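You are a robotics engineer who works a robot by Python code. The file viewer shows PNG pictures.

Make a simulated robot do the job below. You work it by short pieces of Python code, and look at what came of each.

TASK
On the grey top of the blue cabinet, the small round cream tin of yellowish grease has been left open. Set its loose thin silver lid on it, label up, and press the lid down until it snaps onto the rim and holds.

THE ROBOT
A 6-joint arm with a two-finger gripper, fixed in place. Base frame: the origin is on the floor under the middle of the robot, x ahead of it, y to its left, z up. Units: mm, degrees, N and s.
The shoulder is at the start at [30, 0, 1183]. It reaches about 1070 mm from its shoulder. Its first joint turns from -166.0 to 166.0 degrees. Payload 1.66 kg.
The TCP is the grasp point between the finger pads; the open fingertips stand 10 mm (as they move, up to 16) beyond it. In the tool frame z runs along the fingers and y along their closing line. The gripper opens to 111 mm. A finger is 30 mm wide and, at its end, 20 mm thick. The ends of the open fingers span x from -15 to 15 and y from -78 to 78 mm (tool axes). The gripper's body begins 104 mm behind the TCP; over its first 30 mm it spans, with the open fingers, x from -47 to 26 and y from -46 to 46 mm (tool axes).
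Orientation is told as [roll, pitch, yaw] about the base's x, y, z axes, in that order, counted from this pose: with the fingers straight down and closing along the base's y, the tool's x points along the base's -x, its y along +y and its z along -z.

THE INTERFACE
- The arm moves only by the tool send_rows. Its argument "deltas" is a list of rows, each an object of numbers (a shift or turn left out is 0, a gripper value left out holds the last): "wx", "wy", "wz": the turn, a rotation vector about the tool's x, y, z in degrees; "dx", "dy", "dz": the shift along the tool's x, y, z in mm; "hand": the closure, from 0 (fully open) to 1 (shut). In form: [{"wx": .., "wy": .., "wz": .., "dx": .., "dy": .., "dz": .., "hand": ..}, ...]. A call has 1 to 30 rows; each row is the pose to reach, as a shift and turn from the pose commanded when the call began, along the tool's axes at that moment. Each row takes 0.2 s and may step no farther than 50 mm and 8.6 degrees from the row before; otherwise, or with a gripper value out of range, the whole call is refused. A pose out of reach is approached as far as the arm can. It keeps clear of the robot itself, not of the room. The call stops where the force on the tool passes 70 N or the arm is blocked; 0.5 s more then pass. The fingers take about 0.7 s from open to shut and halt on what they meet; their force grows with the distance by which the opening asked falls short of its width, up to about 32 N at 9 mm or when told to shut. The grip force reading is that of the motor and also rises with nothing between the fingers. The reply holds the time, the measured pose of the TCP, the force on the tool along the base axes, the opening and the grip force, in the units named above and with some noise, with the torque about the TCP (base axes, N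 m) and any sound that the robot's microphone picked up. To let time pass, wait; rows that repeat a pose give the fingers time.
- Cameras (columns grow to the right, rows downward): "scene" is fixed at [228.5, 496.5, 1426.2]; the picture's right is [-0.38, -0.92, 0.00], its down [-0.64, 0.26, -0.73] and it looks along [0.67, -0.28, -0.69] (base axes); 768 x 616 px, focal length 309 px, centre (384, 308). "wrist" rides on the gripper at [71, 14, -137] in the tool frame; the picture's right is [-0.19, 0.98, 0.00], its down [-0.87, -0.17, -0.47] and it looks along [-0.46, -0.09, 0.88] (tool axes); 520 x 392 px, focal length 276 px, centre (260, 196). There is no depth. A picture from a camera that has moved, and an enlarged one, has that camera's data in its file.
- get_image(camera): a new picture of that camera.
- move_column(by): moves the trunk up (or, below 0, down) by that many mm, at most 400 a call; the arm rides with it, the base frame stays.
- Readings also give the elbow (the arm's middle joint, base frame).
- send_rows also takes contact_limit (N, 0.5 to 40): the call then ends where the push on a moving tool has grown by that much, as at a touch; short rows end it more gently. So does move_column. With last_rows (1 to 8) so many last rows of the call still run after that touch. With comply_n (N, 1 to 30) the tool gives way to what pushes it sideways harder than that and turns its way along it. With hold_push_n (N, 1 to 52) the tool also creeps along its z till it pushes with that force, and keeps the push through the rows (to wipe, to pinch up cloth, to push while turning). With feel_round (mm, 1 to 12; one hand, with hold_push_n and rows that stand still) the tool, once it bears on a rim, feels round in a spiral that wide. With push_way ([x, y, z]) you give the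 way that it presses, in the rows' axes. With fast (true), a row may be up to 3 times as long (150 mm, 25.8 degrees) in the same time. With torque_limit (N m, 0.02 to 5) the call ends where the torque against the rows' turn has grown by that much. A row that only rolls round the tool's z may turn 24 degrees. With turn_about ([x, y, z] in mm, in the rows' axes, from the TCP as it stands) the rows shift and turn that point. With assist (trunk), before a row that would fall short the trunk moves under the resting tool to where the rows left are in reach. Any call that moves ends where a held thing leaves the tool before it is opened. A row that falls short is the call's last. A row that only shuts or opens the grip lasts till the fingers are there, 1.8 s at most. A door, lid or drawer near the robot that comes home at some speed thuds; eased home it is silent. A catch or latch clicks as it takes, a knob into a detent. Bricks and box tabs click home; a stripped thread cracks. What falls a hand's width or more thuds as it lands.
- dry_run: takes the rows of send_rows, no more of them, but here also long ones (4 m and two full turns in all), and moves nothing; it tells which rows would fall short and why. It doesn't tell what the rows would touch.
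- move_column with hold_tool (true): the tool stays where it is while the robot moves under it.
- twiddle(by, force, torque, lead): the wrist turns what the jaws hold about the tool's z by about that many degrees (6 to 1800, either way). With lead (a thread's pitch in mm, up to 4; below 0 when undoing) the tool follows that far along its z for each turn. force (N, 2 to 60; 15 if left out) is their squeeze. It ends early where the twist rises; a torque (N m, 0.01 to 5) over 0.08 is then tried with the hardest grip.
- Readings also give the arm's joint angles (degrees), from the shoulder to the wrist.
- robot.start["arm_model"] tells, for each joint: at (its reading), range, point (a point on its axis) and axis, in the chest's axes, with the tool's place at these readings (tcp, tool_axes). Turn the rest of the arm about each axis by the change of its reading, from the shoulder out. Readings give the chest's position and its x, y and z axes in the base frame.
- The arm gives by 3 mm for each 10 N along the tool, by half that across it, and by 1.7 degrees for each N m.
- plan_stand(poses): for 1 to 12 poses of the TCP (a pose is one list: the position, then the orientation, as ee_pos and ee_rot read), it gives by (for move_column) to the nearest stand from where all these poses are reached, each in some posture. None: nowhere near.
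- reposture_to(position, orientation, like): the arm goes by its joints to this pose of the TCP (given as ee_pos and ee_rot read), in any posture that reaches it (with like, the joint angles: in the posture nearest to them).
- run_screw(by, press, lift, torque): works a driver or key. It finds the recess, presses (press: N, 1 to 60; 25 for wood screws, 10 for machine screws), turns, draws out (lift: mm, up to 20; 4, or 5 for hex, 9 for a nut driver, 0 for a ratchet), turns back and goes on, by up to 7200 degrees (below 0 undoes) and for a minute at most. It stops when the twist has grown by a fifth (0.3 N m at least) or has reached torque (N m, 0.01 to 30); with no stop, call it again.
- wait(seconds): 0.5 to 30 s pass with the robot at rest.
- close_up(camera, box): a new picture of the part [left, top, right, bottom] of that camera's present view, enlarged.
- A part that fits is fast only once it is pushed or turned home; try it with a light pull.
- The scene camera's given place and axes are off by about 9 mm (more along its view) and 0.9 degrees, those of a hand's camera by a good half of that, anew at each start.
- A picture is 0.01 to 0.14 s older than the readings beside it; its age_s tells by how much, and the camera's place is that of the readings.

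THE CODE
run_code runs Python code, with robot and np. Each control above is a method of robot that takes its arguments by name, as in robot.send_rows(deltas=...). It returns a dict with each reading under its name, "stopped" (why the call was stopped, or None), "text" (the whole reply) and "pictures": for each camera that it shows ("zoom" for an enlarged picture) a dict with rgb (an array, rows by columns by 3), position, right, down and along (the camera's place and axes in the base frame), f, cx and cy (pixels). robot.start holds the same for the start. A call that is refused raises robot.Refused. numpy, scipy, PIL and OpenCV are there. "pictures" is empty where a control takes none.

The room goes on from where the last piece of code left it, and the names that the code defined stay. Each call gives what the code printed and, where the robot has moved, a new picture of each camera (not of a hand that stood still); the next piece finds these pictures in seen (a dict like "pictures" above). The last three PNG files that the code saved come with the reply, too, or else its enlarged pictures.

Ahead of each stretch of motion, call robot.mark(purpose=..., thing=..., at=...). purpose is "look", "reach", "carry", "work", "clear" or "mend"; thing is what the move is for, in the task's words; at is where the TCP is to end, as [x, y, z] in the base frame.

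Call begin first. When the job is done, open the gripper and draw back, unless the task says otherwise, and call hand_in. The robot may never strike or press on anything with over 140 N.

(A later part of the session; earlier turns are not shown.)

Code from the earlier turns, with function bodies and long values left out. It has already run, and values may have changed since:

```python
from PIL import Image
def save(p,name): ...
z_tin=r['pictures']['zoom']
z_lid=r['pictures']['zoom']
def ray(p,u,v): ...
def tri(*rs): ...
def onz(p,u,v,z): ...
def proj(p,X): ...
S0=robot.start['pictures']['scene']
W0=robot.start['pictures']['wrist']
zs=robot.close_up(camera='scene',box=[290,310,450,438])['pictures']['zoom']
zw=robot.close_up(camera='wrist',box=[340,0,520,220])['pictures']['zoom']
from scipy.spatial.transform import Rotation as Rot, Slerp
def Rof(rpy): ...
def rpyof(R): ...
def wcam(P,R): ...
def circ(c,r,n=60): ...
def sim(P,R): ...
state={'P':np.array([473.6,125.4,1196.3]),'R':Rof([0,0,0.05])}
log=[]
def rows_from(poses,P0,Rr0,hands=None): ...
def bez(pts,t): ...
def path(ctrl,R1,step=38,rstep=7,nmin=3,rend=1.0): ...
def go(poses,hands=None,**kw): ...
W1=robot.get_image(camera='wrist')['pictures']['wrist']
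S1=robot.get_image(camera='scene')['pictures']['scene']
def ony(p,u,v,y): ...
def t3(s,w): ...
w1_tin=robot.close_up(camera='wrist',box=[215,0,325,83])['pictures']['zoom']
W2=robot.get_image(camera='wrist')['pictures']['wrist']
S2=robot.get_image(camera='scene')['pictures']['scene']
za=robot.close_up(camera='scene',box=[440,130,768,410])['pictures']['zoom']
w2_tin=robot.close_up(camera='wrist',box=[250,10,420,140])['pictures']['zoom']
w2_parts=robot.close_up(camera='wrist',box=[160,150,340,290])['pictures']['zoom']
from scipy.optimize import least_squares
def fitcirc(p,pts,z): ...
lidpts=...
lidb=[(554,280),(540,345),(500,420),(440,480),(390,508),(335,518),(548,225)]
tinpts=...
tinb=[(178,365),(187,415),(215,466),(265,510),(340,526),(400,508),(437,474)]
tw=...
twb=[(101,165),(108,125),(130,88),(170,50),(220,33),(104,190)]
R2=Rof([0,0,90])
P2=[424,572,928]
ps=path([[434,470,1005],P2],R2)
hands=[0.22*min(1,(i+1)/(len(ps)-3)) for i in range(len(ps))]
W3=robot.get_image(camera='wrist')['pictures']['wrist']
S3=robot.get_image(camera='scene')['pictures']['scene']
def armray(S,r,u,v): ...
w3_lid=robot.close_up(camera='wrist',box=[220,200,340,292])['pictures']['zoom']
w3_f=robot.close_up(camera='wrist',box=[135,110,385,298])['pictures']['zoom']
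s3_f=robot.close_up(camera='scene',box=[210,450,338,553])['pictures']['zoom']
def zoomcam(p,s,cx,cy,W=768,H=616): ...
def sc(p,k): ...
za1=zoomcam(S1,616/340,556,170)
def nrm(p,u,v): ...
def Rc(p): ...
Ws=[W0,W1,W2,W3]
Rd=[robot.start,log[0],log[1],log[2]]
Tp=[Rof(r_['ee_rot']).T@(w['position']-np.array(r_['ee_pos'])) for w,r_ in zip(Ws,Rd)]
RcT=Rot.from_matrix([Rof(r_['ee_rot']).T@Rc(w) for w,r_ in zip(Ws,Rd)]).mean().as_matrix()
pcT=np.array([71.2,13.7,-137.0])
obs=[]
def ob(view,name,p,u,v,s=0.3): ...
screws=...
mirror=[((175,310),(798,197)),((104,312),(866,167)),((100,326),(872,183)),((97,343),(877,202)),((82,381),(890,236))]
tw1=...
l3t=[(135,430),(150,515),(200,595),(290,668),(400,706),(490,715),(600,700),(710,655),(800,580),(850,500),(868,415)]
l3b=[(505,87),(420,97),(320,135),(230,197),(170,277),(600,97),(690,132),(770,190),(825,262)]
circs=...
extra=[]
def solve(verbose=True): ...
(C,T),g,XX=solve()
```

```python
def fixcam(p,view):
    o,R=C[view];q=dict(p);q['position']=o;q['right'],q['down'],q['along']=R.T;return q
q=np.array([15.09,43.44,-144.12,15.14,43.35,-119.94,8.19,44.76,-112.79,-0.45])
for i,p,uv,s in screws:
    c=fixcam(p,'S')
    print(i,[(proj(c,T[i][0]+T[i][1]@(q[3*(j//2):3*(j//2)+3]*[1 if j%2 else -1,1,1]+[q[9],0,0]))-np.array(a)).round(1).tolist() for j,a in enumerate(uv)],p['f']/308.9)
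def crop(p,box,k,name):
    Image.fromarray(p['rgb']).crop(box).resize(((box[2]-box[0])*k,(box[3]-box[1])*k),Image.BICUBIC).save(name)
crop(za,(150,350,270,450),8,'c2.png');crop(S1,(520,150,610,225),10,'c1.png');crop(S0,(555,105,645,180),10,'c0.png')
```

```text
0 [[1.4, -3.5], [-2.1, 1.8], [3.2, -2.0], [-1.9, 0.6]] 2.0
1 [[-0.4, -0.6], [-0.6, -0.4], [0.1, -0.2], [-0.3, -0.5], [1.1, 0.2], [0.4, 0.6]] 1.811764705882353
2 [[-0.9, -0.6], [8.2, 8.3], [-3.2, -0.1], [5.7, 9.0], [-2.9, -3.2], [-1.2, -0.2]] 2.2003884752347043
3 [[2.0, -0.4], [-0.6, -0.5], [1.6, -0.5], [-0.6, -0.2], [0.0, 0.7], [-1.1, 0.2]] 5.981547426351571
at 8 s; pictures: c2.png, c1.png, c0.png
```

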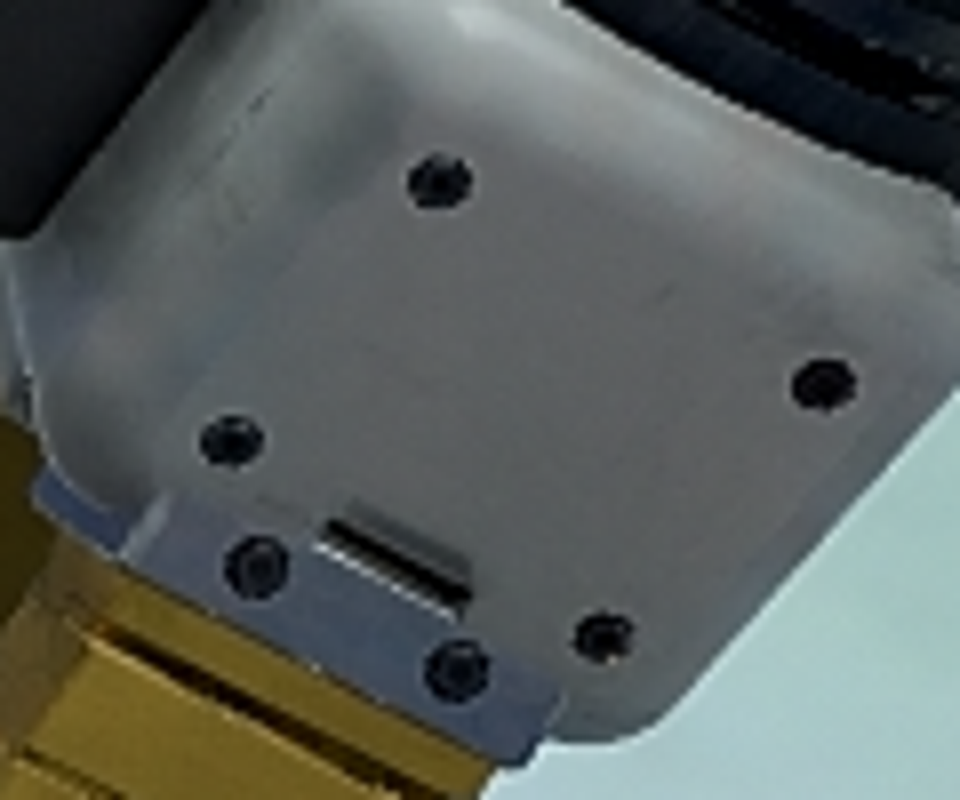

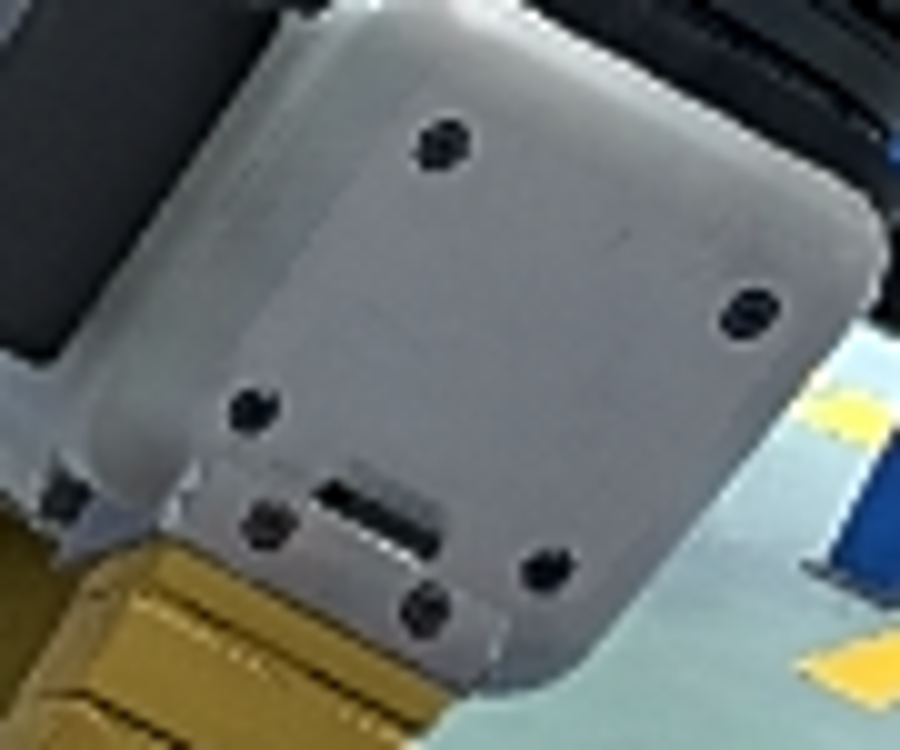

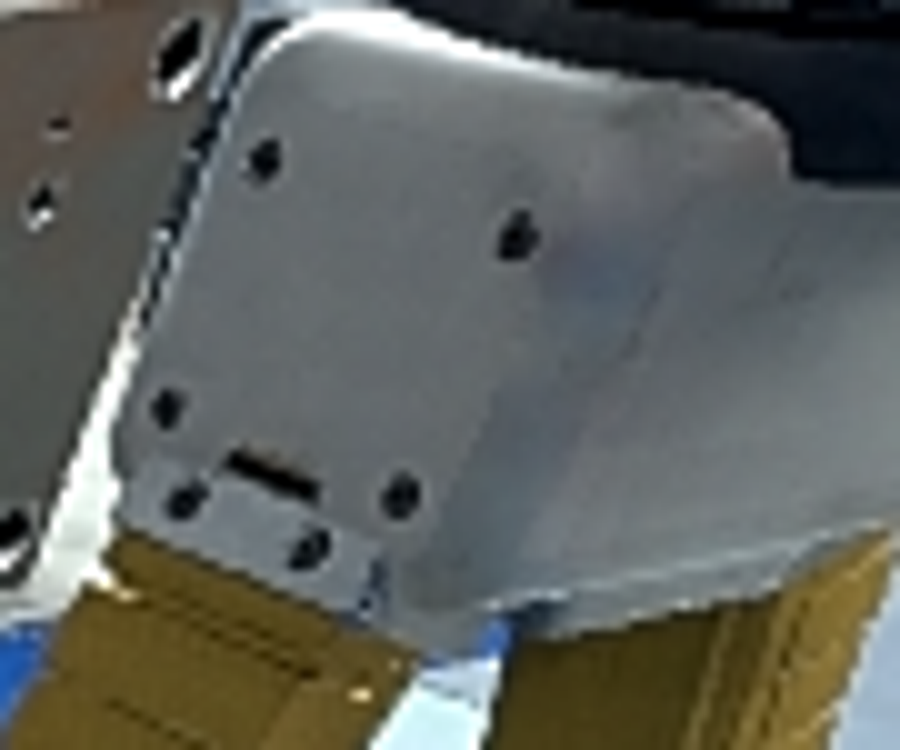

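```python
def un(pts,box,k): return [(box[0]+u/k,box[1]+v/k) for u,v in pts]
screws[0]=(0,S0,un([(264,161),(517,236),(167,408),(401,497),(185,501),(311,549)],(555,105),10),.3)
screws[1]=(1,S1,un([(443,145),(750,314),(253,411),(547,571),(268,524),(425,609)],(520,150),10),.3)
screws[2]=(2,za,un([(440,181),(823,384),(231,440),(604,637),(256,567),(456,670)],(150,350),8),.3)
(C,T),g,XX=solve()
for i in T: print(T[i][0].round(1),rpyof(T[i][1]).round(2))
print(C['T'][0],C['S'][0])
n=np.cross(ray(fixcam(S0,'S'),196,456)[1],ray(fixcam(S0,'S'),199,118)[1])
for k,(u,v) in {'front a':(1375,1060),'front b':(1559,968),'back a':(1365,1030),'back b':(1559,922)}.items():
    o,d=ray(fixcam(W1,1),u/3,v/3);t=((C['S'][0]-o)@n)/(d@n);print(k,(o+t*d).round(0))
print('lever top',tri(armray(fixcam(S2,'S'),log[1],724,156),armray(fixcam(S3,'S'),log[2],340,290)))
for S,r_,pts in((S2,log[1],[(578,184),(700,202)]),(S3,log[2],[(232,337),(338,347),(285,356)])):
    for u,v in pts:
        o,d=armray(fixcam(S,'S'),r_,u,v);print((u,v),[(o+d*(y-o[1])/d[1]).round(0) for y in(-60,-30,0)])
```

```text
S [-4.45 -3.56 -3.73 -1.21 -0.27  0.64] 
   sd [1.34 2.06 1.27 0.15 0.17 0.11]
W [ 3.25 -0.08 -8.27 -0.02  0.18  0.36] 
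   sd [1.18 1.13 1.32 0.15 0.16 0.11]
scr [  15.29   43.59 -144.74   15.31   43.6  -120.68    8.28   44.56 -113.42   -0.36] 
   sd [0.12 0.75 1.59 0.13 0.76 1.56 0.13 0.76 1.55 0.49]
mir [ 12.06  45.69   8.47  15.25  54.7    5.89  14.31  54.54   2.65  13.27  54.07  -1.19  12.93  52.73 -11.78] 
   sd [3.85 2.74 9.5  3.66 3.26 9.31 3.71 3.25 9.12 3.78 3.23 8.91 3.81 3.15 8.29]
g [362.07 359.32 925.27  33.92  33.93 420.05 649.14 888.78  36.24 880.15] 
   sd [0.83 0.66 1.34 0.14 0.44 1.15 1.15 1.74 0.22 1.74]
{'L0': [430.1, 624.2, 889.2], 'L1': [410.0, 624.3, 889.2], 'L2': [410.0, 674.5, 889.2], 'L3': [430.1, 674.5, 889.2], 'big': [259.1, 447.1, 950.3], 'bush': [372.7, 440.8, 915.5], 'cone': [580.8, 435.3, 919.1], 'corner': [957.7, 275.8, 879.5], 'cyl': [576.8, 311.1, 950.0], 'spring': [477.4, 427.1, 929.4]}
{'prior': 0.79, 'pts': 0.42, 'scr': 0.33, 'mir': 0.26, 'circ': 0.48, 'lab': 0.18}
[[ 0.17 -0.05  0.02 -0.   -0.04 -0.05]
 [-0.23 -0.06 -0.61 -0.05  0.01  0.05]
 [ 0.22 -0.05  0.53  0.07  0.01 -0.04]
 [-0.17  0.15  0.01 -0.08  0.02 -0.01]]
[ 473.7  124.4 1195.9] [ 0.01 -0.13  0.1 ]
[ 448.9  283.9 1184.4] [ 17.35 -21.27  48.72]
[ 449.4  283.6 1025. ] [ 17.58 -21.26  48.53]
[423.9 570.8 929.1] [ 0.21  0.2  90.07]
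[  74.47048404   17.65144639 -144.26095961] [ 229.97586674  500.71133735 1431.34645658]
front a [ 466.  559. 1290.]
front b [ 402.  559. 1290.]
back a [ 463.  563. 1282.]
back b [ 392.  563. 1280.]
lever top (array([-86.8410282 , -72.62302264,  73.47347885]), [np.float64(1.0662633602653557), np.float64(1.0662633602653884)])
(578, 184) [array([ 25., -60.,  18.]), array([ 18., -30.,  29.]), array([11.,  0., 41.])]
(700, 202) [array([-92., -60.,  33.]), array([-91., -30.,  43.]), array([-90.,   0.,  54.])]
(232, 337) [array([ 41., -60.,  -7.]), array([  6., -30.,  37.]), array([-29.,  -0.,  80.])]
(338, 347) [array([-82., -60.,   6.]), array([-96., -30.,  47.]), array([-111.,    0.,   89.])]
(285, 356) [array([-16., -60., -26.]), array([-42., -30.,  20.]), array([-67.,   0.,  67.])]
at 8 s; pictures: none, as the robot has not moved
```

```python
robot.mark(purpose='reach',thing='silver lid',at=[420,649,896])
P3=[420.2,649.5,903]
ps=path([[421,640,926],P3],R2,step=25)
r=go(ps)
W4=robot.get_image(camera='wrist')['pictures']['wrist'];r4=r
w4=robot.close_up(camera='wrist',box=[165,100,355,243])['pictures']['zoom']
Image.fromarray(w4['rgb']).resize((1040,784),Image.LANCZOS).save('w4.png')
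s4=robot.close_up(camera='scene',box=[180,460,308,563])['pictures']['zoom'];save(s4,'s4.png')
```

```text
time: 9.4
ee_pos: [419.2, 649.3, 901.5]
ee_rot: [0.2, 0.0, 90.1]
ft_force: [-0.5, 0.8, 0.6]
moment: [-0.02, -0.01, 0.01]
grip_width: 86.7
grip_force: 0.7
joint angles: [-59.0, 58.3, 0.0, 101.4, 0.1, 90.2, -31.0]
elbow: [195.3, 270.8, 1220.9]
joints allow a turn about the tool's z of: [200.0, -140.0]
trunk travel left (down, up): [-21.0, 569.0]
chest position: [-0.0, 0.4, 1022.7]
chest axes: [[1.0, 0.0, 0.0], [0.0, 1.0, 0.0], [0.0, 0.0, 1.0]]
cmd [420.2 649.5 903. ] [ 0.  0. 90.]
at 9 s; pictures: scene, wrist, w4.png, s4.png
```

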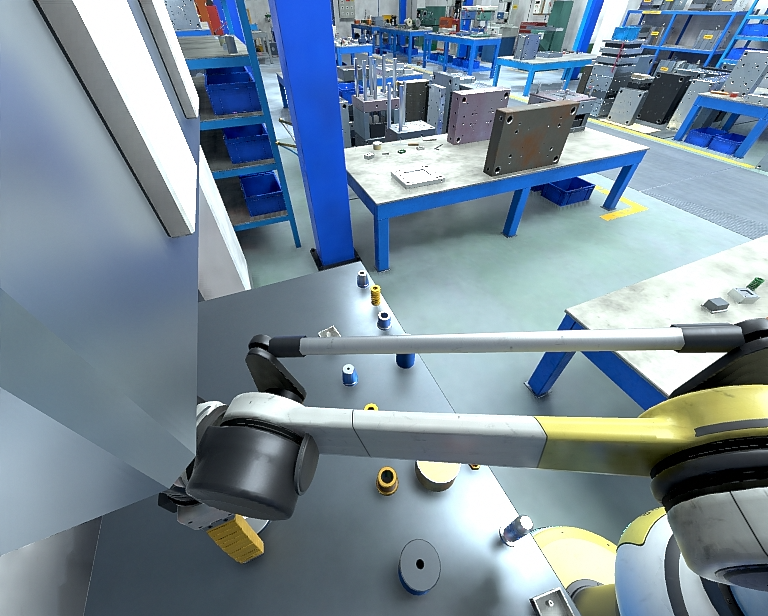

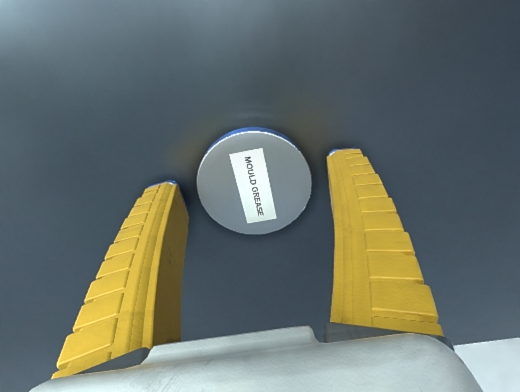

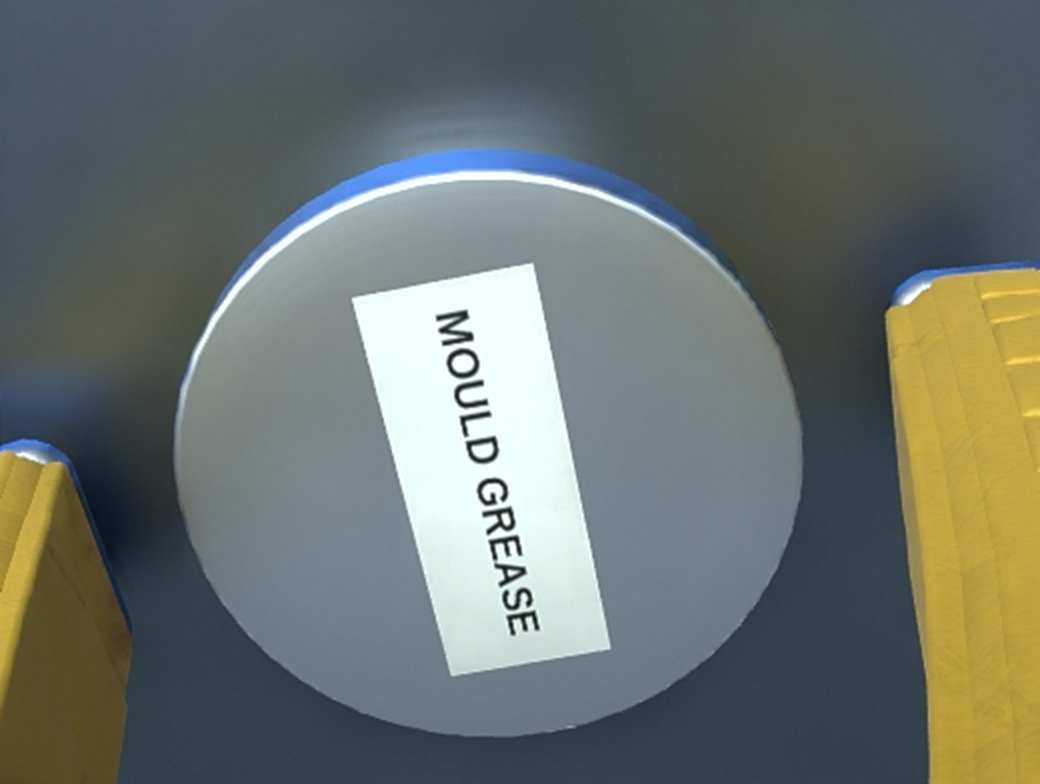

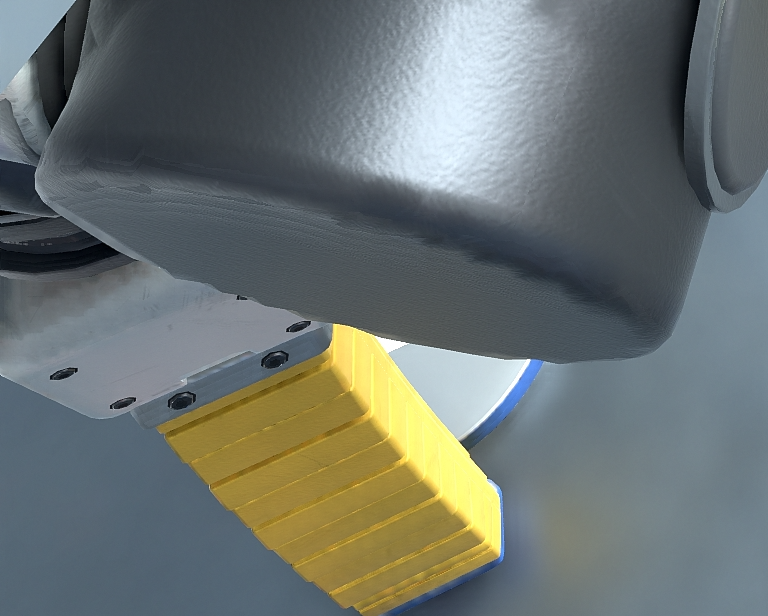

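```python
Ws.append(w4)
for i,b in enumerate([(352,297),(534,263),(611,649),(451,676)]): ob(4,f'L{i}',sc(w4,2),*b,.2)
circs.append((4,'lidT',sc(w4,2),[(175,460),(190,545),(250,640),(360,714),(490,737),(600,720),(700,664),(770,575),(803,450)],.3))
circs.append((4,'lidB',sc(w4,2),[(485,149),(400,161),(320,194),(255,247),(570,160),(660,198),(730,260)],.3))
screws.append((4,s4,[(64,373),(None,None),(122,403),(298,326),(181,401),(275,359)],.3))
(C,T),g,XX=solve()
print(T[4][0],rpyof(T[4][1]),'lid in tool',T[4][1].T@(np.array([g[5],g[6],g[7]])-T[4][0]))
```

```text
S [-3.81 -3.55 -4.38 -1.24 -0.4   0.61] 
   sd [1.25 1.98 1.19 0.14 0.16 0.1 ]
W [ 2.82  0.16 -8.21  0.01  0.3   0.33] 
   sd [1.06 1.04 1.3  0.13 0.15 0.1 ]
scr [  15.31   43.6  -144.74   15.35   43.61 -120.67    8.3    44.66 -113.39   -0.38] 
   sd [0.12 0.74 1.56 0.11 0.74 1.53 0.11 0.74 1.53 0.49]
mir [ 12.23  45.45   7.7   15.38  54.42   5.16  14.46  54.26   1.91  13.45  53.77  -1.95  13.16  52.39 -12.61] 
   sd [3.57 2.6  9.12 3.39 3.09 8.94 3.44 3.08 8.76 3.5  3.05 8.55 3.51 2.97 7.95]
g [361.87 359.66 924.93  33.98  33.95 419.52 650.12 888.28  36.36 879.62] 
   sd [0.82 0.62 1.2  0.13 0.42 1.03 0.86 1.52 0.17 1.47]
{'L0': [429.6, 625.1, 888.7], 'L1': [409.4, 625.2, 888.7], 'L2': [409.4, 675.5, 888.7], 'L3': [429.5, 675.5, 888.7], 'big': [258.6, 447.3, 950.2], 'bush': [372.4, 441.2, 915.3], 'cone': [580.8, 436.1, 918.8], 'corner': [958.4, 277.3, 878.8], 'cyl': [577.0, 311.8, 949.6], 'spring': [477.2, 427.7, 929.1]}
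{'prior': 0.83, 'pts': 0.41, 'scr': 0.35, 'mir': 0.23, 'circ': 0.5, 'lab': 0.16}
[[ 0.22 -0.08  0.03 -0.02 -0.04 -0.06]
 [-0.28 -0.12 -0.55 -0.04  0.    0.05]
 [ 0.16  0.01  0.45  0.06  0.02 -0.03]
 [-0.69  0.53  0.09 -0.09 -0.   -0.01]
 [ 0.46 -0.28 -0.08  0.02  0.04  0.02]]
[419.11610035 648.40184225 901.39240317] [ 0.28475869  0.03098407 90.06741855] lid in tool [-1.720362   -0.47470998 13.11207668]
at 9 s; pictures: none, as the robot has not moved
```

```python
P=state['P'].copy()
ps=[(np.array([420.3,650.5,z]),R2) for z in (900.5,898.5,897,895.5,894.5,893.5,892.5,891.5,890.5)]
r=go(ps,contact_limit=3)
```

```text
time: 11.4
ee_pos: [419.7, 649.0, 892.8]
ee_rot: [0.1, 0.0, 90.1]
ft_force: [0.1, 0.6, 1.1]
moment: [-0.03, -0.01, 0.04]
grip_width: 86.7
grip_force: 1.2
joint angles: [-59.0, 58.9, 0.0, 102.1, 0.1, 90.1, -31.0]
elbow: [196.5, 275.6, 1215.5]
joints allow a turn about the tool's z of: [200.0, -140.0]
trunk travel left (down, up): [-21.0, 569.0]
chest position: [-0.0, 0.4, 1022.7]
chest axes: [[1.0, 0.0, 0.0], [0.0, 1.0, 0.0], [0.0, 0.0, 1.0]]
stopped in row 8: the force on the tool changed by as much as was asked; the commanded pose now lies on the row's line, as far along as the tool got
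cmd [419.7 649.  892.8] [ 0.1  0.  90.1]
at 11 s; pictures: scene, wrist
```

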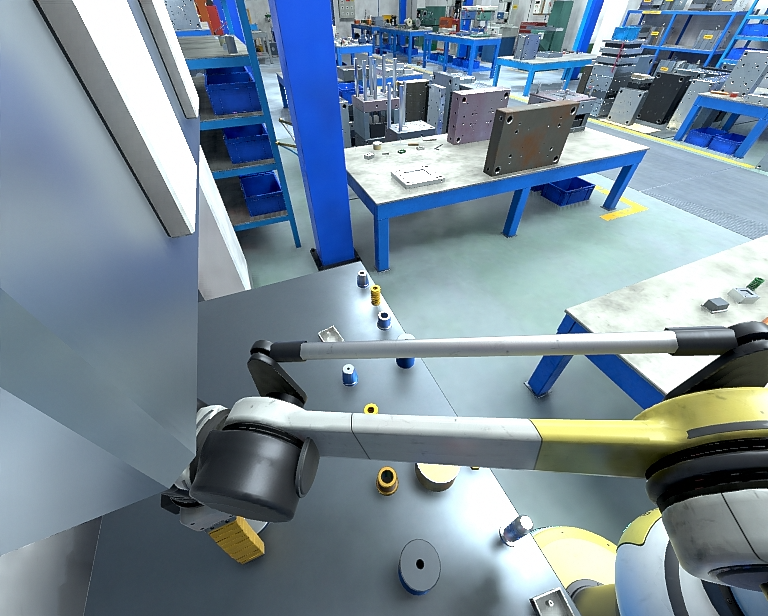

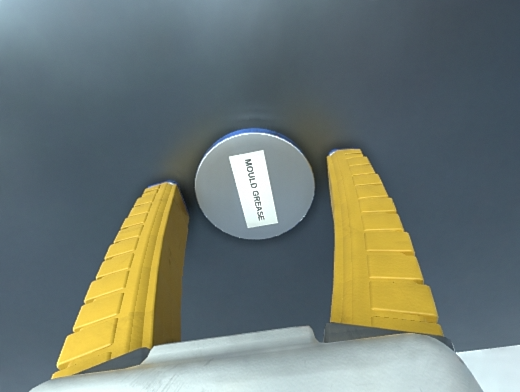

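```python
state['P']=np.array([420.3,650.5,893.0]);state['R']=R2
P=state['P']
r=go([(P+[0,0,0.7],R2),(P+[0,0,1.0],R2),(P+[0,0,1.0],R2),(P+[0,0,1.0],R2)],hands=[0.32,0.42,0.42,0.42])
w5=robot.close_up(camera='wrist',box=[165,100,355,243])['pictures']['zoom'];r5=r
Image.fromarray(w5['rgb']).resize((1040,784),Image.LANCZOS).save('w5.png')
```

```text
time: 13.0
ee_pos: [419.1, 649.4, 895.7]
ee_rot: [0.0, 0.1, 90.0]
ft_force: [0.9, -0.4, 0.2]
mean force: [-0.02, -0.03, 0.58]
moment: [0.03, -0.04, 0.01]
grip_width: 68.5
grip_force: 12.4
joint angles: [-59.1, 58.6, 0.0, 102.0, 0.0, 90.0, -30.9]
elbow: [192.5, 274.0, 1216.9]
joints allow a turn about the tool's z of: [200.0, -140.0]
trunk travel left (down, up): [-21.0, 569.0]
chest position: [-0.0, 0.4, 1022.7]
chest axes: [[1.0, 0.0, 0.0], [0.0, 1.0, 0.0], [0.0, 0.0, 1.0]]
cmd [420.3 650.5 894. ] [ 0.  0. 90.]
at 13 s; pictures: scene, wrist, w5.png
```

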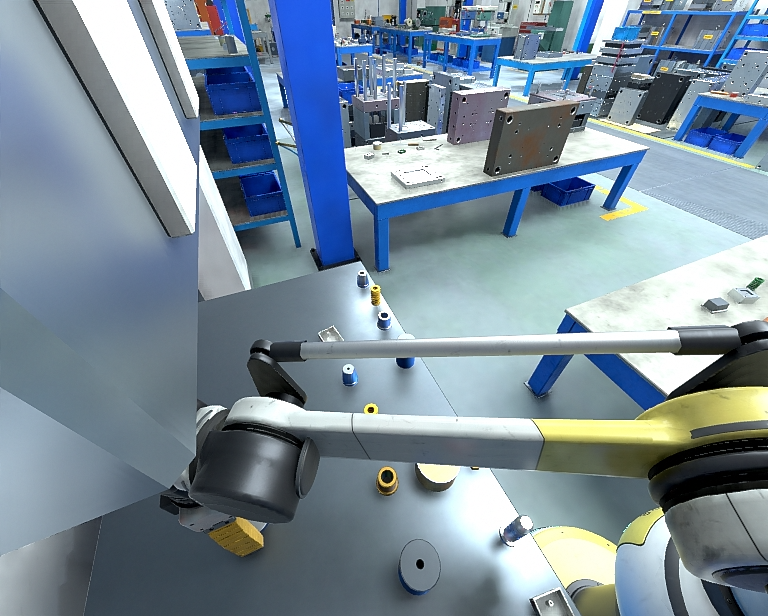

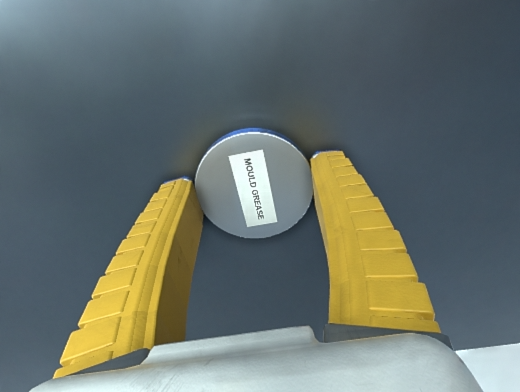

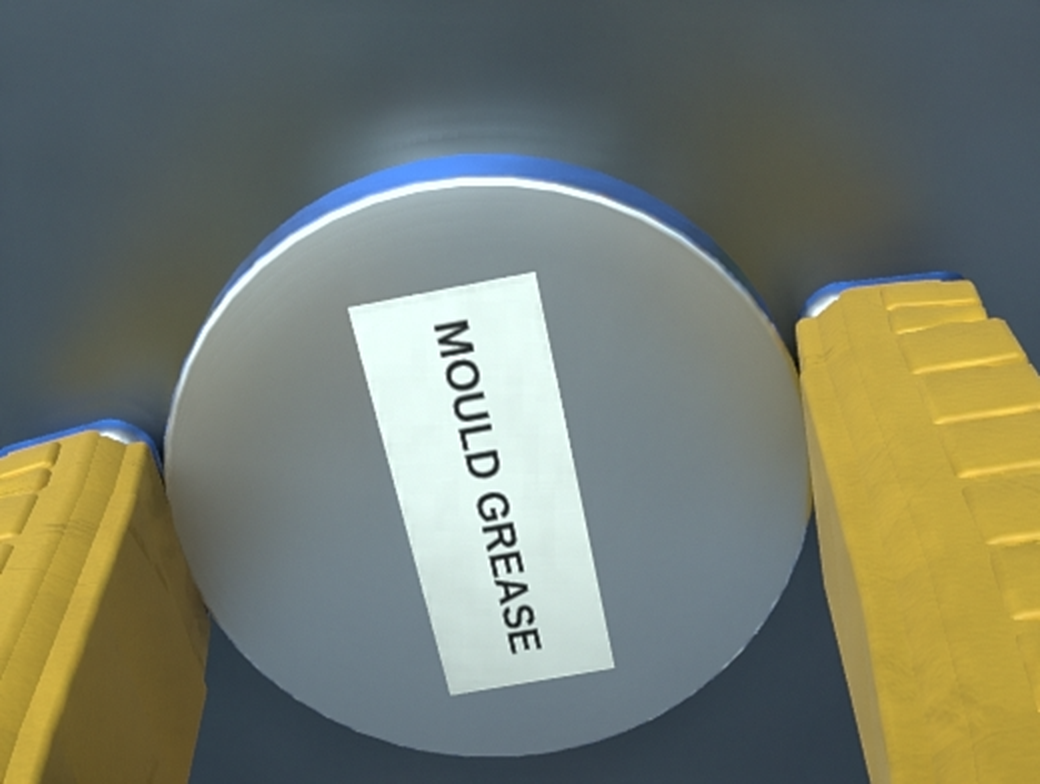

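```python
robot.mark(purpose='carry',thing='silver lid',at=[362,359,940])
P4=[364,383,961]
ps=path([[420,650,935],[405,570,955],[372,440,972],P4],R2,step=36)
for P,R in ps: print(P.round(0))
ps=[(state['P'].copy(),R2)]+ps
r=go(ps,hands=[0.48]*len(ps));r6=r
W6=robot.get_image(camera='wrist')['pictures']['wrist']
w6=robot.close_up(camera='wrist',box=[130,60,370,241])['pictures']['zoom']
Image.fromarray(w6['rgb']).resize((1040,784),Image.LANCZOS).save('w6.png')
w6l=robot.close_up(camera='wrist',box=[165,100,355,243])['pictures']['zoom']
Image.fromarray(w6l['rgb']).resize((1040,784),Image.LANCZOS).save('w6l.png')
s6=robot.close_up(camera='scene',box=[360,405,488,508])['pictures']['zoom'];save(s6,'s6.png')
```

```text
[420. 650. 901.]
[418. 638. 918.]
[412. 609. 934.]
[405. 577. 945.]
[397. 544. 952.]
[390. 511. 958.]
[383. 477. 962.]
[375. 444. 964.]
[369. 410. 964.]
[365. 390. 962.]
[364. 383. 961.]
time: 16.1
ee_pos: [362.6, 383.7, 962.9]
ee_rot: [0.0, 0.1, 90.0]
ft_force: [0.2, 0.3, 0.0]
moment: [-0.01, 0.02, -0.02]
grip_width: 64.5
grip_force: 21.8
joint angles: [-49.0, 16.5, 0.0, 119.4, 0.0, 90.0, -41.0]
elbow: [99.5, 79.4, 1381.3]
joints allow a turn about the tool's z of: [210.0, -130.0]
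trunk travel left (down, up): [-21.0, 569.0]
chest position: [-0.1, 0.4, 1022.7]
chest axes: [[1.0, 0.0, 0.0], [0.0, 1.0, 0.0], [0.0, 0.0, 1.0]]
cmd [364. 383. 961.] [ 0.  0. 90.]
at 16 s; pictures: scene, wrist, w6.png, w6l.png, s6.png
```

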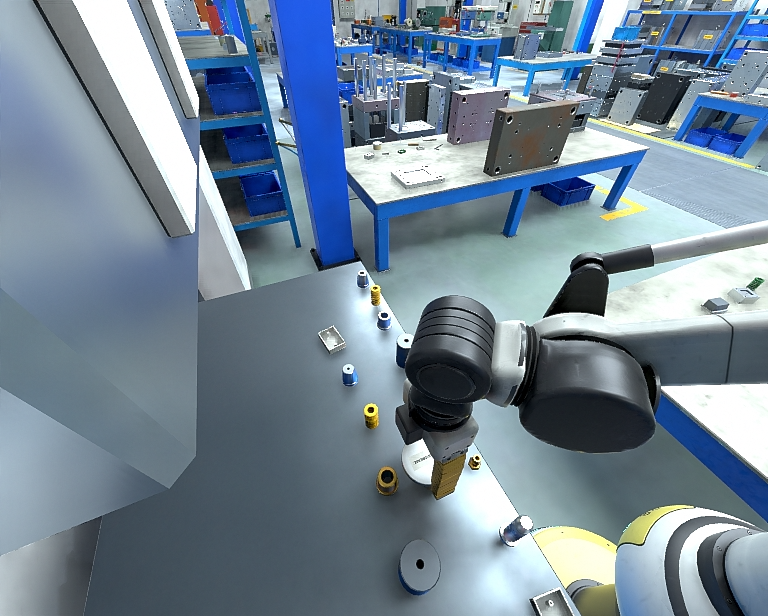

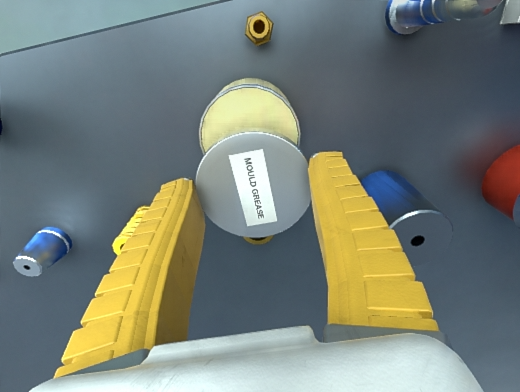

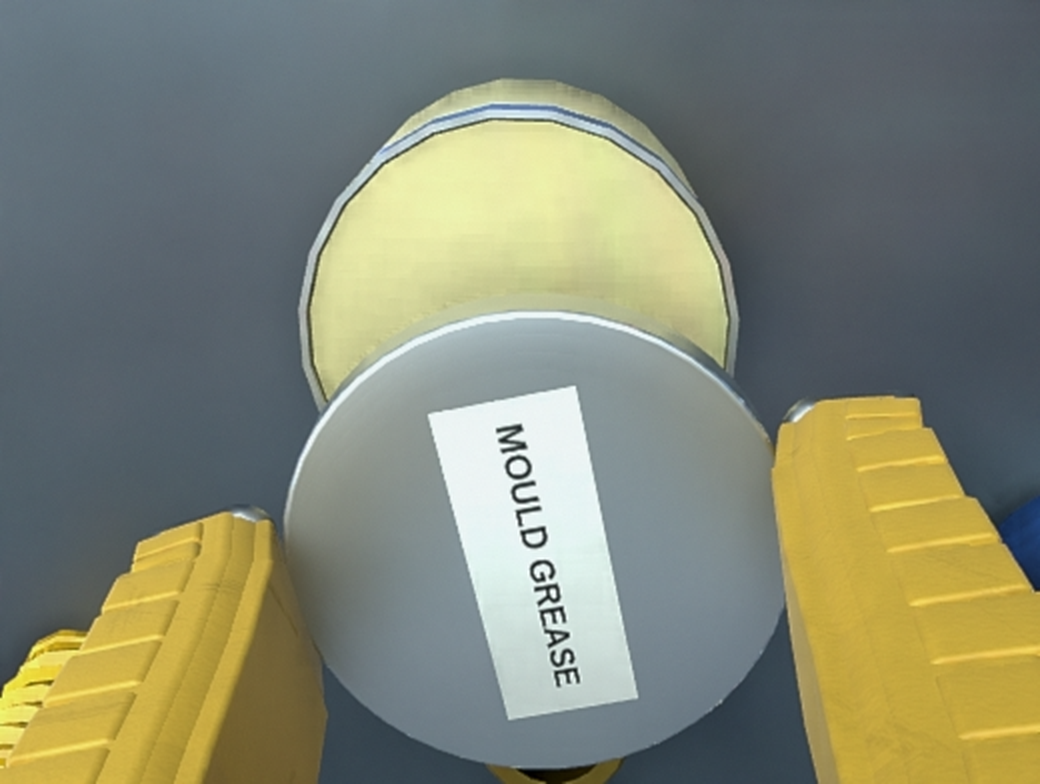

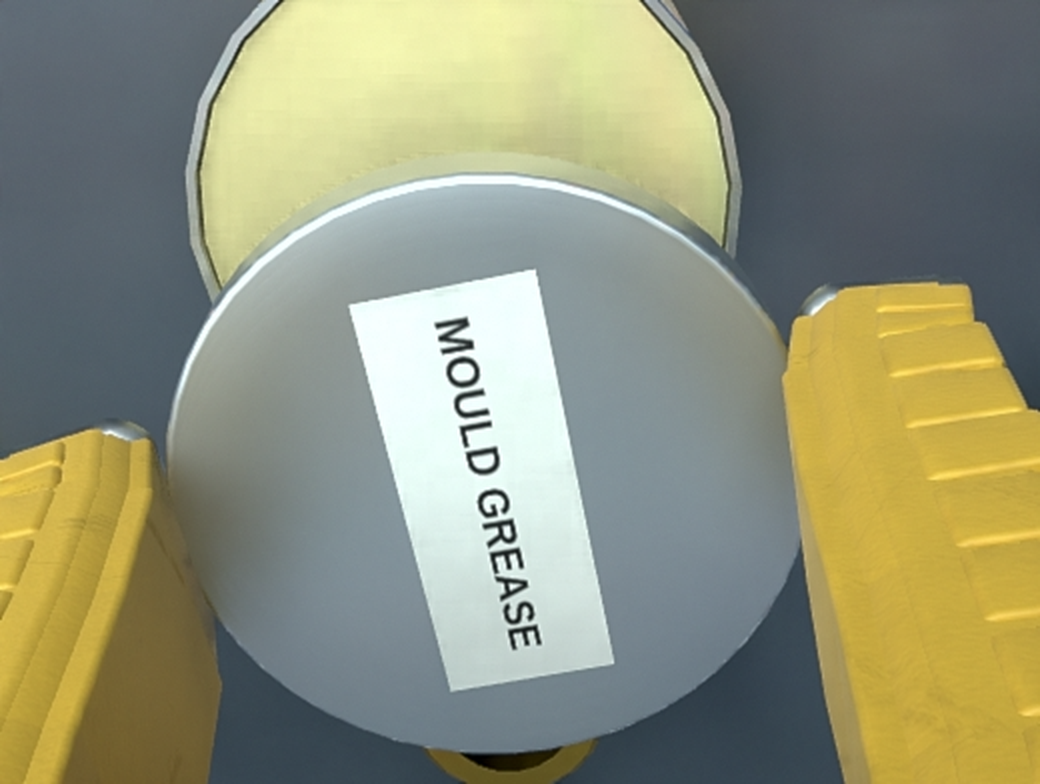

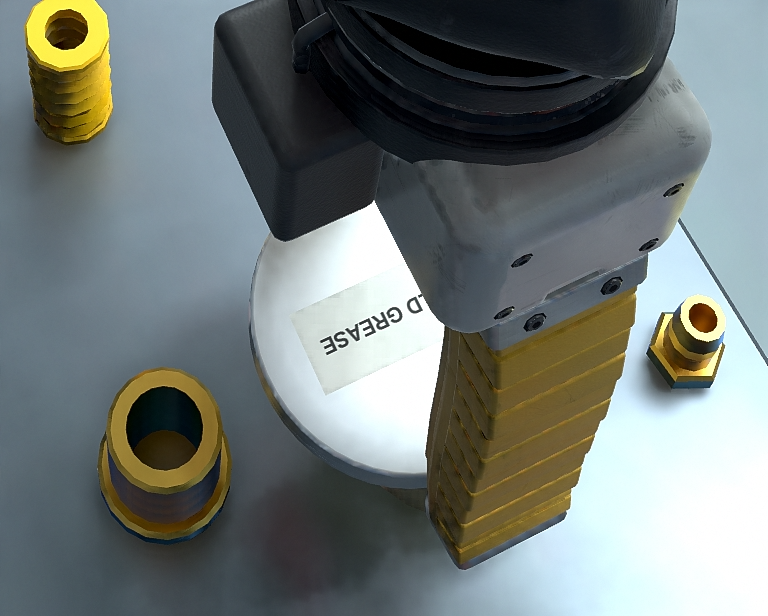

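```python
Ws.append(w6)
screws.append((5,s6,[(521,261),(673,190),(504,313),(648,245),(535,322),(612,286)],.3))
circs.append((5,'tinT',sc(w6,2),[(318,409),(303,365),(300,310),(309,256),(333,204),(371,163),(418,130),(467,112),(520,108),(572,113),(620,132),(662,162),(700,207),(726,259),(738,315),(735,365)],.3))
circs.append((5,'tinB',sc(w6,2),[(406,121),(450,93),(501,79),(554,80),(604,97),(649,128),(683,170)],.4))
ob(5,'big',W6,418,241,.7);ob(5,'cone',W6,27.5,267.5,.7)
ob('S','nip',z_tin,605.5,295.5);ob(5,'nip',W6,259,27,.7)
extra.append(lambda C,T,g:(g[9]-880)/1.0)
(C,T),g,XX=solve()
Lc=np.array([XX[f'L{i}'] for i in range(4)])-np.array([g[5],g[6],g[7]]);print(Lc.round(2))
hl=g[7]-g[9];rl=g[8]
def lidpose(labels,edges,x0):
    def res(x):
        R=Rot.from_rotvec(x[3:],degrees=True).as_matrix();e=[]
        for c,i,uv in labels: e+=list((proj(c,x[:3]+R@Lc[i])-uv)/c['f']*290/0.15)
        for c,dz,pts in edges:
            for uv in pts:
                o,d=ray(c,*uv);o=R.T@(o-x[:3]);d=R.T@d;t=(dz-o[2])/d[2];e.append((np.linalg.norm((o+t*d)[:2])-rl)/(t*0.3/290))
        return np.array(e)
    s=least_squares(res,np.r_[x0,0,0,0],loss='soft_l1',f_scale=2)
    print('lid',s.x.round(2),'sd',np.sqrt(np.diag(np.linalg.inv(s.jac.T@s.jac))).round(2),'rms',np.sqrt(np.mean(s.fun**2)).round(2));return s.x
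cw=fixcam(sc(w6l,2),5);cs=fixcam(s6,'S')
lab=[(cw,i,uv) for i,uv in enumerate([(349,305),(536,269),(614,663),(450,691)])]
ed=[(cw,0,[(168,450),(220,625),(270,680),(340,724),(420,748),(510,753),(600,737),(690,695),(755,632),(798,550)])]
La=lidpose(lab,ed,[363,384,956])
Lb=lidpose(lab+[(cs,2,(327,395)),(cs,3,(290,314))],ed+[(cs,0,[(270,234),(255,268),(249,305)]),(cs,-hl,[(300,441),(340,471),(385,487),(420,488)])],[363,384,956])
print('tool',T[5][0],rpyof(T[5][1]),'tin',g[:3],'shift',g[:3]-La[:3],g[:3]-Lb[:3])
```

```text
S [-4.24 -3.04 -4.51 -1.18 -0.36  0.61] 
   sd [1.05 1.32 0.89 0.12 0.13 0.08]
W [ 2.65  0.28 -8.02  0.03  0.32  0.33] 
   sd [0.81 0.74 0.81 0.12 0.11 0.1 ]
scr [  15.32   43.63 -144.78   15.33   43.64 -120.7     8.29   44.85 -113.39   -0.4 ] 
   sd [0.1  0.56 0.97 0.1  0.56 0.96 0.1  0.56 0.95 0.45]
mir [ 12.58  45.1    6.65  15.71  54.     4.13  14.8   53.83   0.9   13.8   53.34  -2.94  13.52  51.97 -13.54] 
   sd [2.83 2.03 6.88 2.68 2.41 6.74 2.72 2.4  6.59 2.77 2.38 6.42 2.78 2.31 5.94]
g [362.01 359.62 924.81  33.99  34.03 419.65 650.04 888.39  36.32 879.82] 
   sd [0.66 0.49 0.8  0.1  0.2  0.84 0.78 0.85 0.15 0.76]
{'L0': [429.7, 625.1, 888.8], 'L1': [409.6, 625.2, 888.8], 'L2': [409.5, 675.4, 888.8], 'L3': [429.6, 675.4, 888.8], 'big': [258.7, 447.5, 950.1], 'bush': [372.5, 441.3, 915.1], 'cone': [580.8, 436.2, 918.8], 'corner': [958.1, 277.5, 878.8], 'cyl': [577.1, 311.7, 949.7], 'nip': [343.0, 296.7, 907.8], 'spring': [477.3, 427.8, 929.0]}
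{'prior': 0.79, 'pts': 0.42, 'scr': 0.44, 'mir': 0.23, 'circ': 0.5, 'lab': 0.18, 'x0': 0.18}
[[ 0.22 -0.12  0.1  -0.02 -0.05 -0.06]
 [-0.24 -0.09 -0.64 -0.05 -0.    0.04]
 [ 0.18  0.07  0.39  0.05  0.01 -0.02]
 [-0.64  0.59  0.11 -0.11 -0.   -0.01]
 [ 0.49 -0.36 -0.05 -0.    0.06  0.02]
 [-0.1  -0.03 -0.    0.04 -0.01  0.01]]
[[ 10.03 -24.92   0.45]
 [-10.06 -24.84   0.43]
 [-10.11  25.34   0.38]
 [  9.98  25.32   0.44]]
lid [363.36 383.12 954.44   0.14  -0.5   -0.19] sd [0.07 0.19 0.41 0.36 0.34 0.1 ] rms 1.14
lid [363.29 382.94 954.8   -0.11  -0.52  -0.17] sd [0.06 0.12 0.26 0.28 0.33 0.1 ] rms 1.16
tool [363.08461407 382.17766137 962.77300773] [-0.04955982 -0.09316764 89.93425852] tin [362.00661523 359.61683152 924.81391777] shift [ -1.35457724 -23.50542756 -29.62773073] [ -1.28675699 -23.32690182 -29.98773808]
at 16 s; pictures: none, as the robot has not moved
```

```python
P5=[362.7,359.6,945]
ps=path([[363,364,958],P5],R2,step=14)
r=go(ps);r7=r
w7=robot.close_up(camera='wrist',box=[165,100,355,243])['pictures']['zoom']
Image.fromarray(w7['rgb']).resize((1040,784),Image.LANCZOS).save('w7.png')
w7b=robot.close_up(camera='wrist',box=[190,90,320,188])['pictures']['zoom']
Image.fromarray(w7b['rgb']).resize((1040,784),Image.LANCZOS).save('w7b.png')
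s7=robot.close_up(camera='scene',box=[375,410,503,513])['pictures']['zoom'];save(s7,'s7.png')
print(w7['position']-w6['position'])
```

```text
time: 17.3
ee_pos: [362.3, 359.1, 947.5]
ee_rot: [0.0, 0.1, 90.0]
ft_force: [-0.1, -1.2, -0.5]
moment: [0.03, -0.02, -0.01]
grip_width: 64.5
grip_force: 23.1
joint angles: [-47.2, 15.4, 0.0, 122.9, 0.0, 90.0, -42.7]
elbow: [99.4, 73.4, 1386.3]
joints allow a turn about the tool's z of: [210.0, -130.0]
trunk travel left (down, up): [-21.0, 569.0]
chest position: [-0.0, 0.3, 1022.7]
chest axes: [[1.0, 0.0, 0.0], [0.0, 1.0, 0.0001], [0.0, -0.0001, 1.0]]
cmd [362.7 359.6 945. ] [ 0.  0. 90.]
[ -1.  -23.7 -15.7]
at 17 s; pictures: scene, wrist, w7.png, w7b.png, s7.png
```

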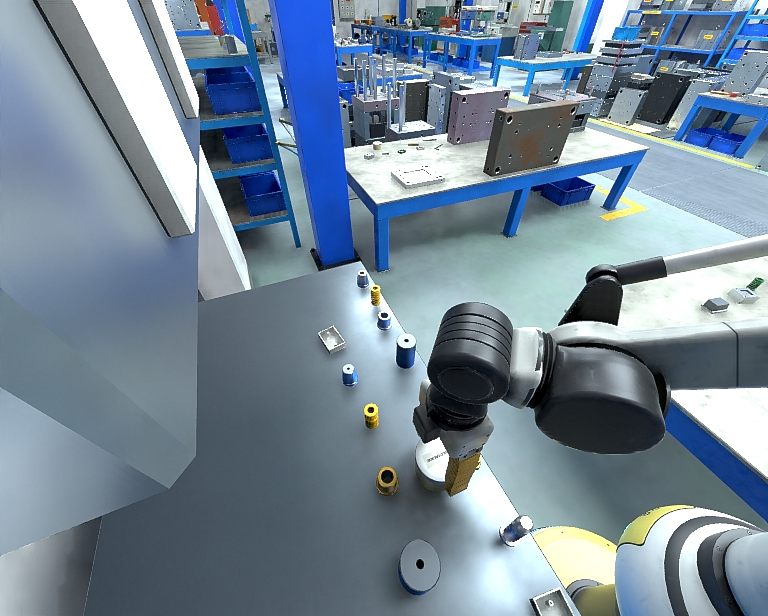

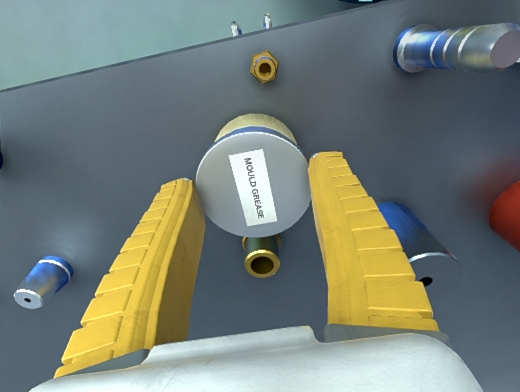

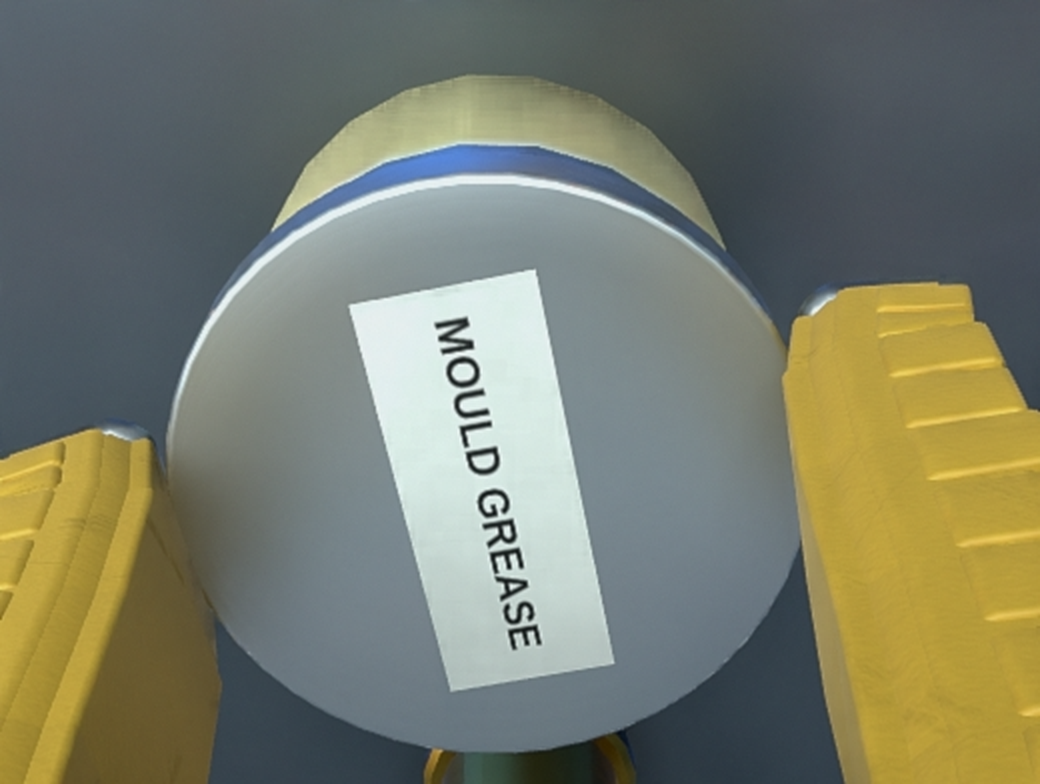

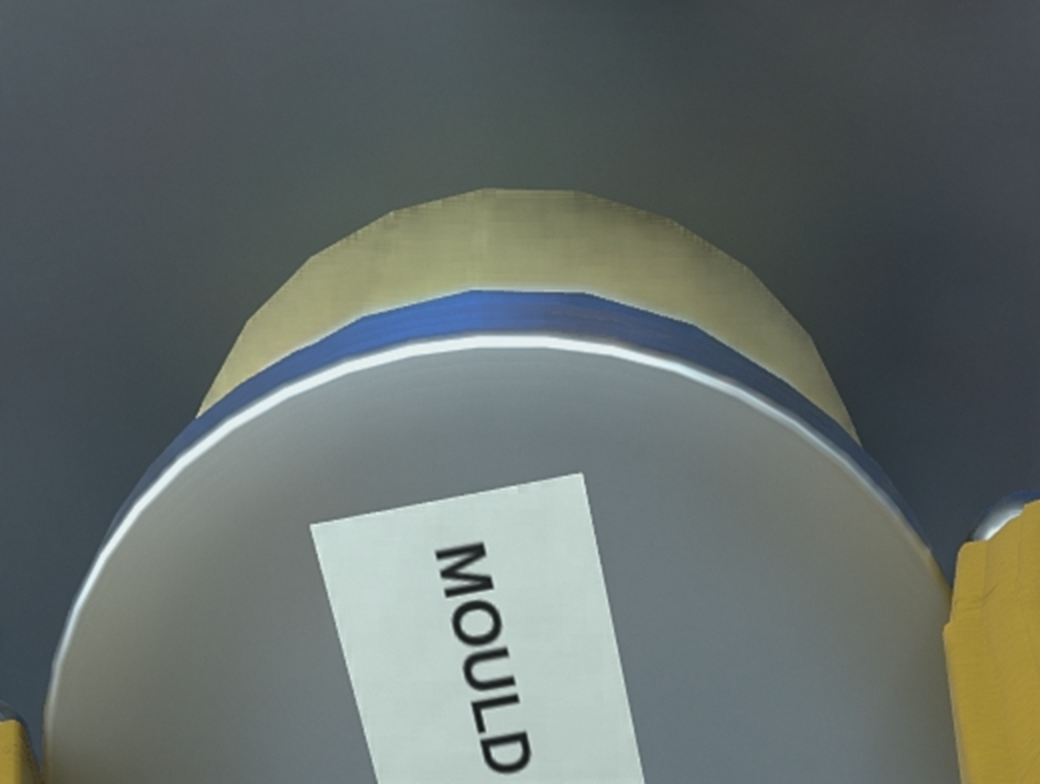

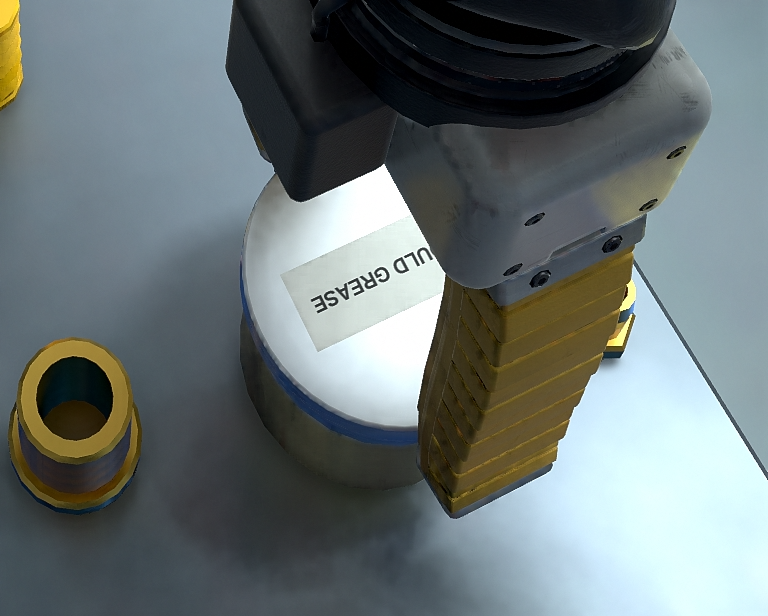

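```python
Ws.append(w7)
screws.append((6,s7,[(534,219),(676,152),(513,270),(648,206),(541,279),(612,244)],.3))
circs.append((6,'tinB',sc(w7b,2),[(245,323),(307,258),(390,212),(482,188),(577,192),(670,219),(750,268),(812,337)],.3))
ob(6,'nip',seen['wrist'],265,69,.7);ob(6,'bush',seen['wrist'],262.5,264.5,.7);ob(6,'cone',seen['wrist'],28,299.5,.8)
(C,T),g,XX=solve(False);print(g.round(2))
cw=fixcam(sc(w7,2),6);cs=fixcam(s7,'S')
lab=[(cw,i,uv) for i,uv in enumerate([(349,305),(536,269),(614,663),(450,691)])]
ed=[(cw,0,[(168,450),(220,625),(270,680),(340,724),(420,748),(510,753),(600,737),(690,695),(755,632),(798,550)])]
La=lidpose(lab,ed,[362,360,940])
Lb=lidpose(lab+[(cs,2,(319,352)),(cs,3,(280,275))],ed,[362,360,940])
print('tool',T[6][0],rpyof(T[6][1]),'tin',g[:3],'shift',g[:3]-La[:3],g[:3]-Lb[:3])
```

```text
[362.   359.51 924.85  34.01  34.08 419.75 650.08 888.38  36.36 879.87]
lid [362.27 359.8  938.74   0.05  -0.45  -0.06] sd [0.06 0.19 0.41 0.36 0.34 0.1 ] rms 1.14
lid [362.22 359.64 939.08  -0.2   -0.42  -0.03] sd [0.06 0.12 0.27 0.29 0.33 0.1 ] rms 1.14
tool [361.88396464 358.84914623 946.90858285] [ 0.00665913 -0.02568456 90.07777696] tin [361.9977219  359.50669063 924.84955145] shift [ -0.27382011  -0.29382249 -13.89152274] [ -0.21989786  -0.13061776 -14.22991727]
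at 17 s; pictures: none, as the robot has not moved
```

```python
robot.mark(purpose='carry',thing='silver lid',at=[362,359,937])
ps=[(np.array([362.5,359.45,z]),R2) for z in (942.5,940.5,939,937.5,936,934.5,933,931.5,930)]
r=go(ps,contact_limit=6)
def look(tag):
    w=robot.close_up(camera='wrist',box=[165,100,355,243])['pictures']['zoom']
    Image.fromarray(w['rgb']).resize((1040,784),Image.LANCZOS).save(f'w{tag}.png')
    s=robot.close_up(camera='scene',box=[375,410,503,513])['pictures']['zoom'];save(s,f's{tag}.png')
    print('camera moved',w['position']-w7['position']);return w,s
w8,s8=look(8)
```

```text
time: 19.5
ee_pos: [361.3, 360.5, 937.8]
ee_rot: [0.0, 0.1, 90.0]
ft_force: [0.1, -0.3, 1.5]
moment: [0.01, 0.0, 0.0]
grip_width: 64.8
grip_force: 22.5
joint angles: [-47.3, 16.2, 0.0, 124.5, 0.0, 90.0, -42.6]
elbow: [101.2, 75.0, 1383.3]
joints allow a turn about the tool's z of: [210.0, -130.0]
trunk travel left (down, up): [-21.0, 569.0]
chest position: [-0.0, 0.4, 1022.7]
chest axes: [[1.0, 0.0, 0.0], [0.0, 1.0, 0.0], [0.0, 0.0, 1.0]]
stopped in row 8: the force on the tool changed by as much as was asked; the commanded pose now lies on the row's line, as far along as the tool got
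cmd [361.3 360.5 937.8] [ 0.   0.1 90. ]
camera moved [-0.7  0.2 -9.8]
at 20 s; pictures: scene, wrist, w8.png, s8.png
```

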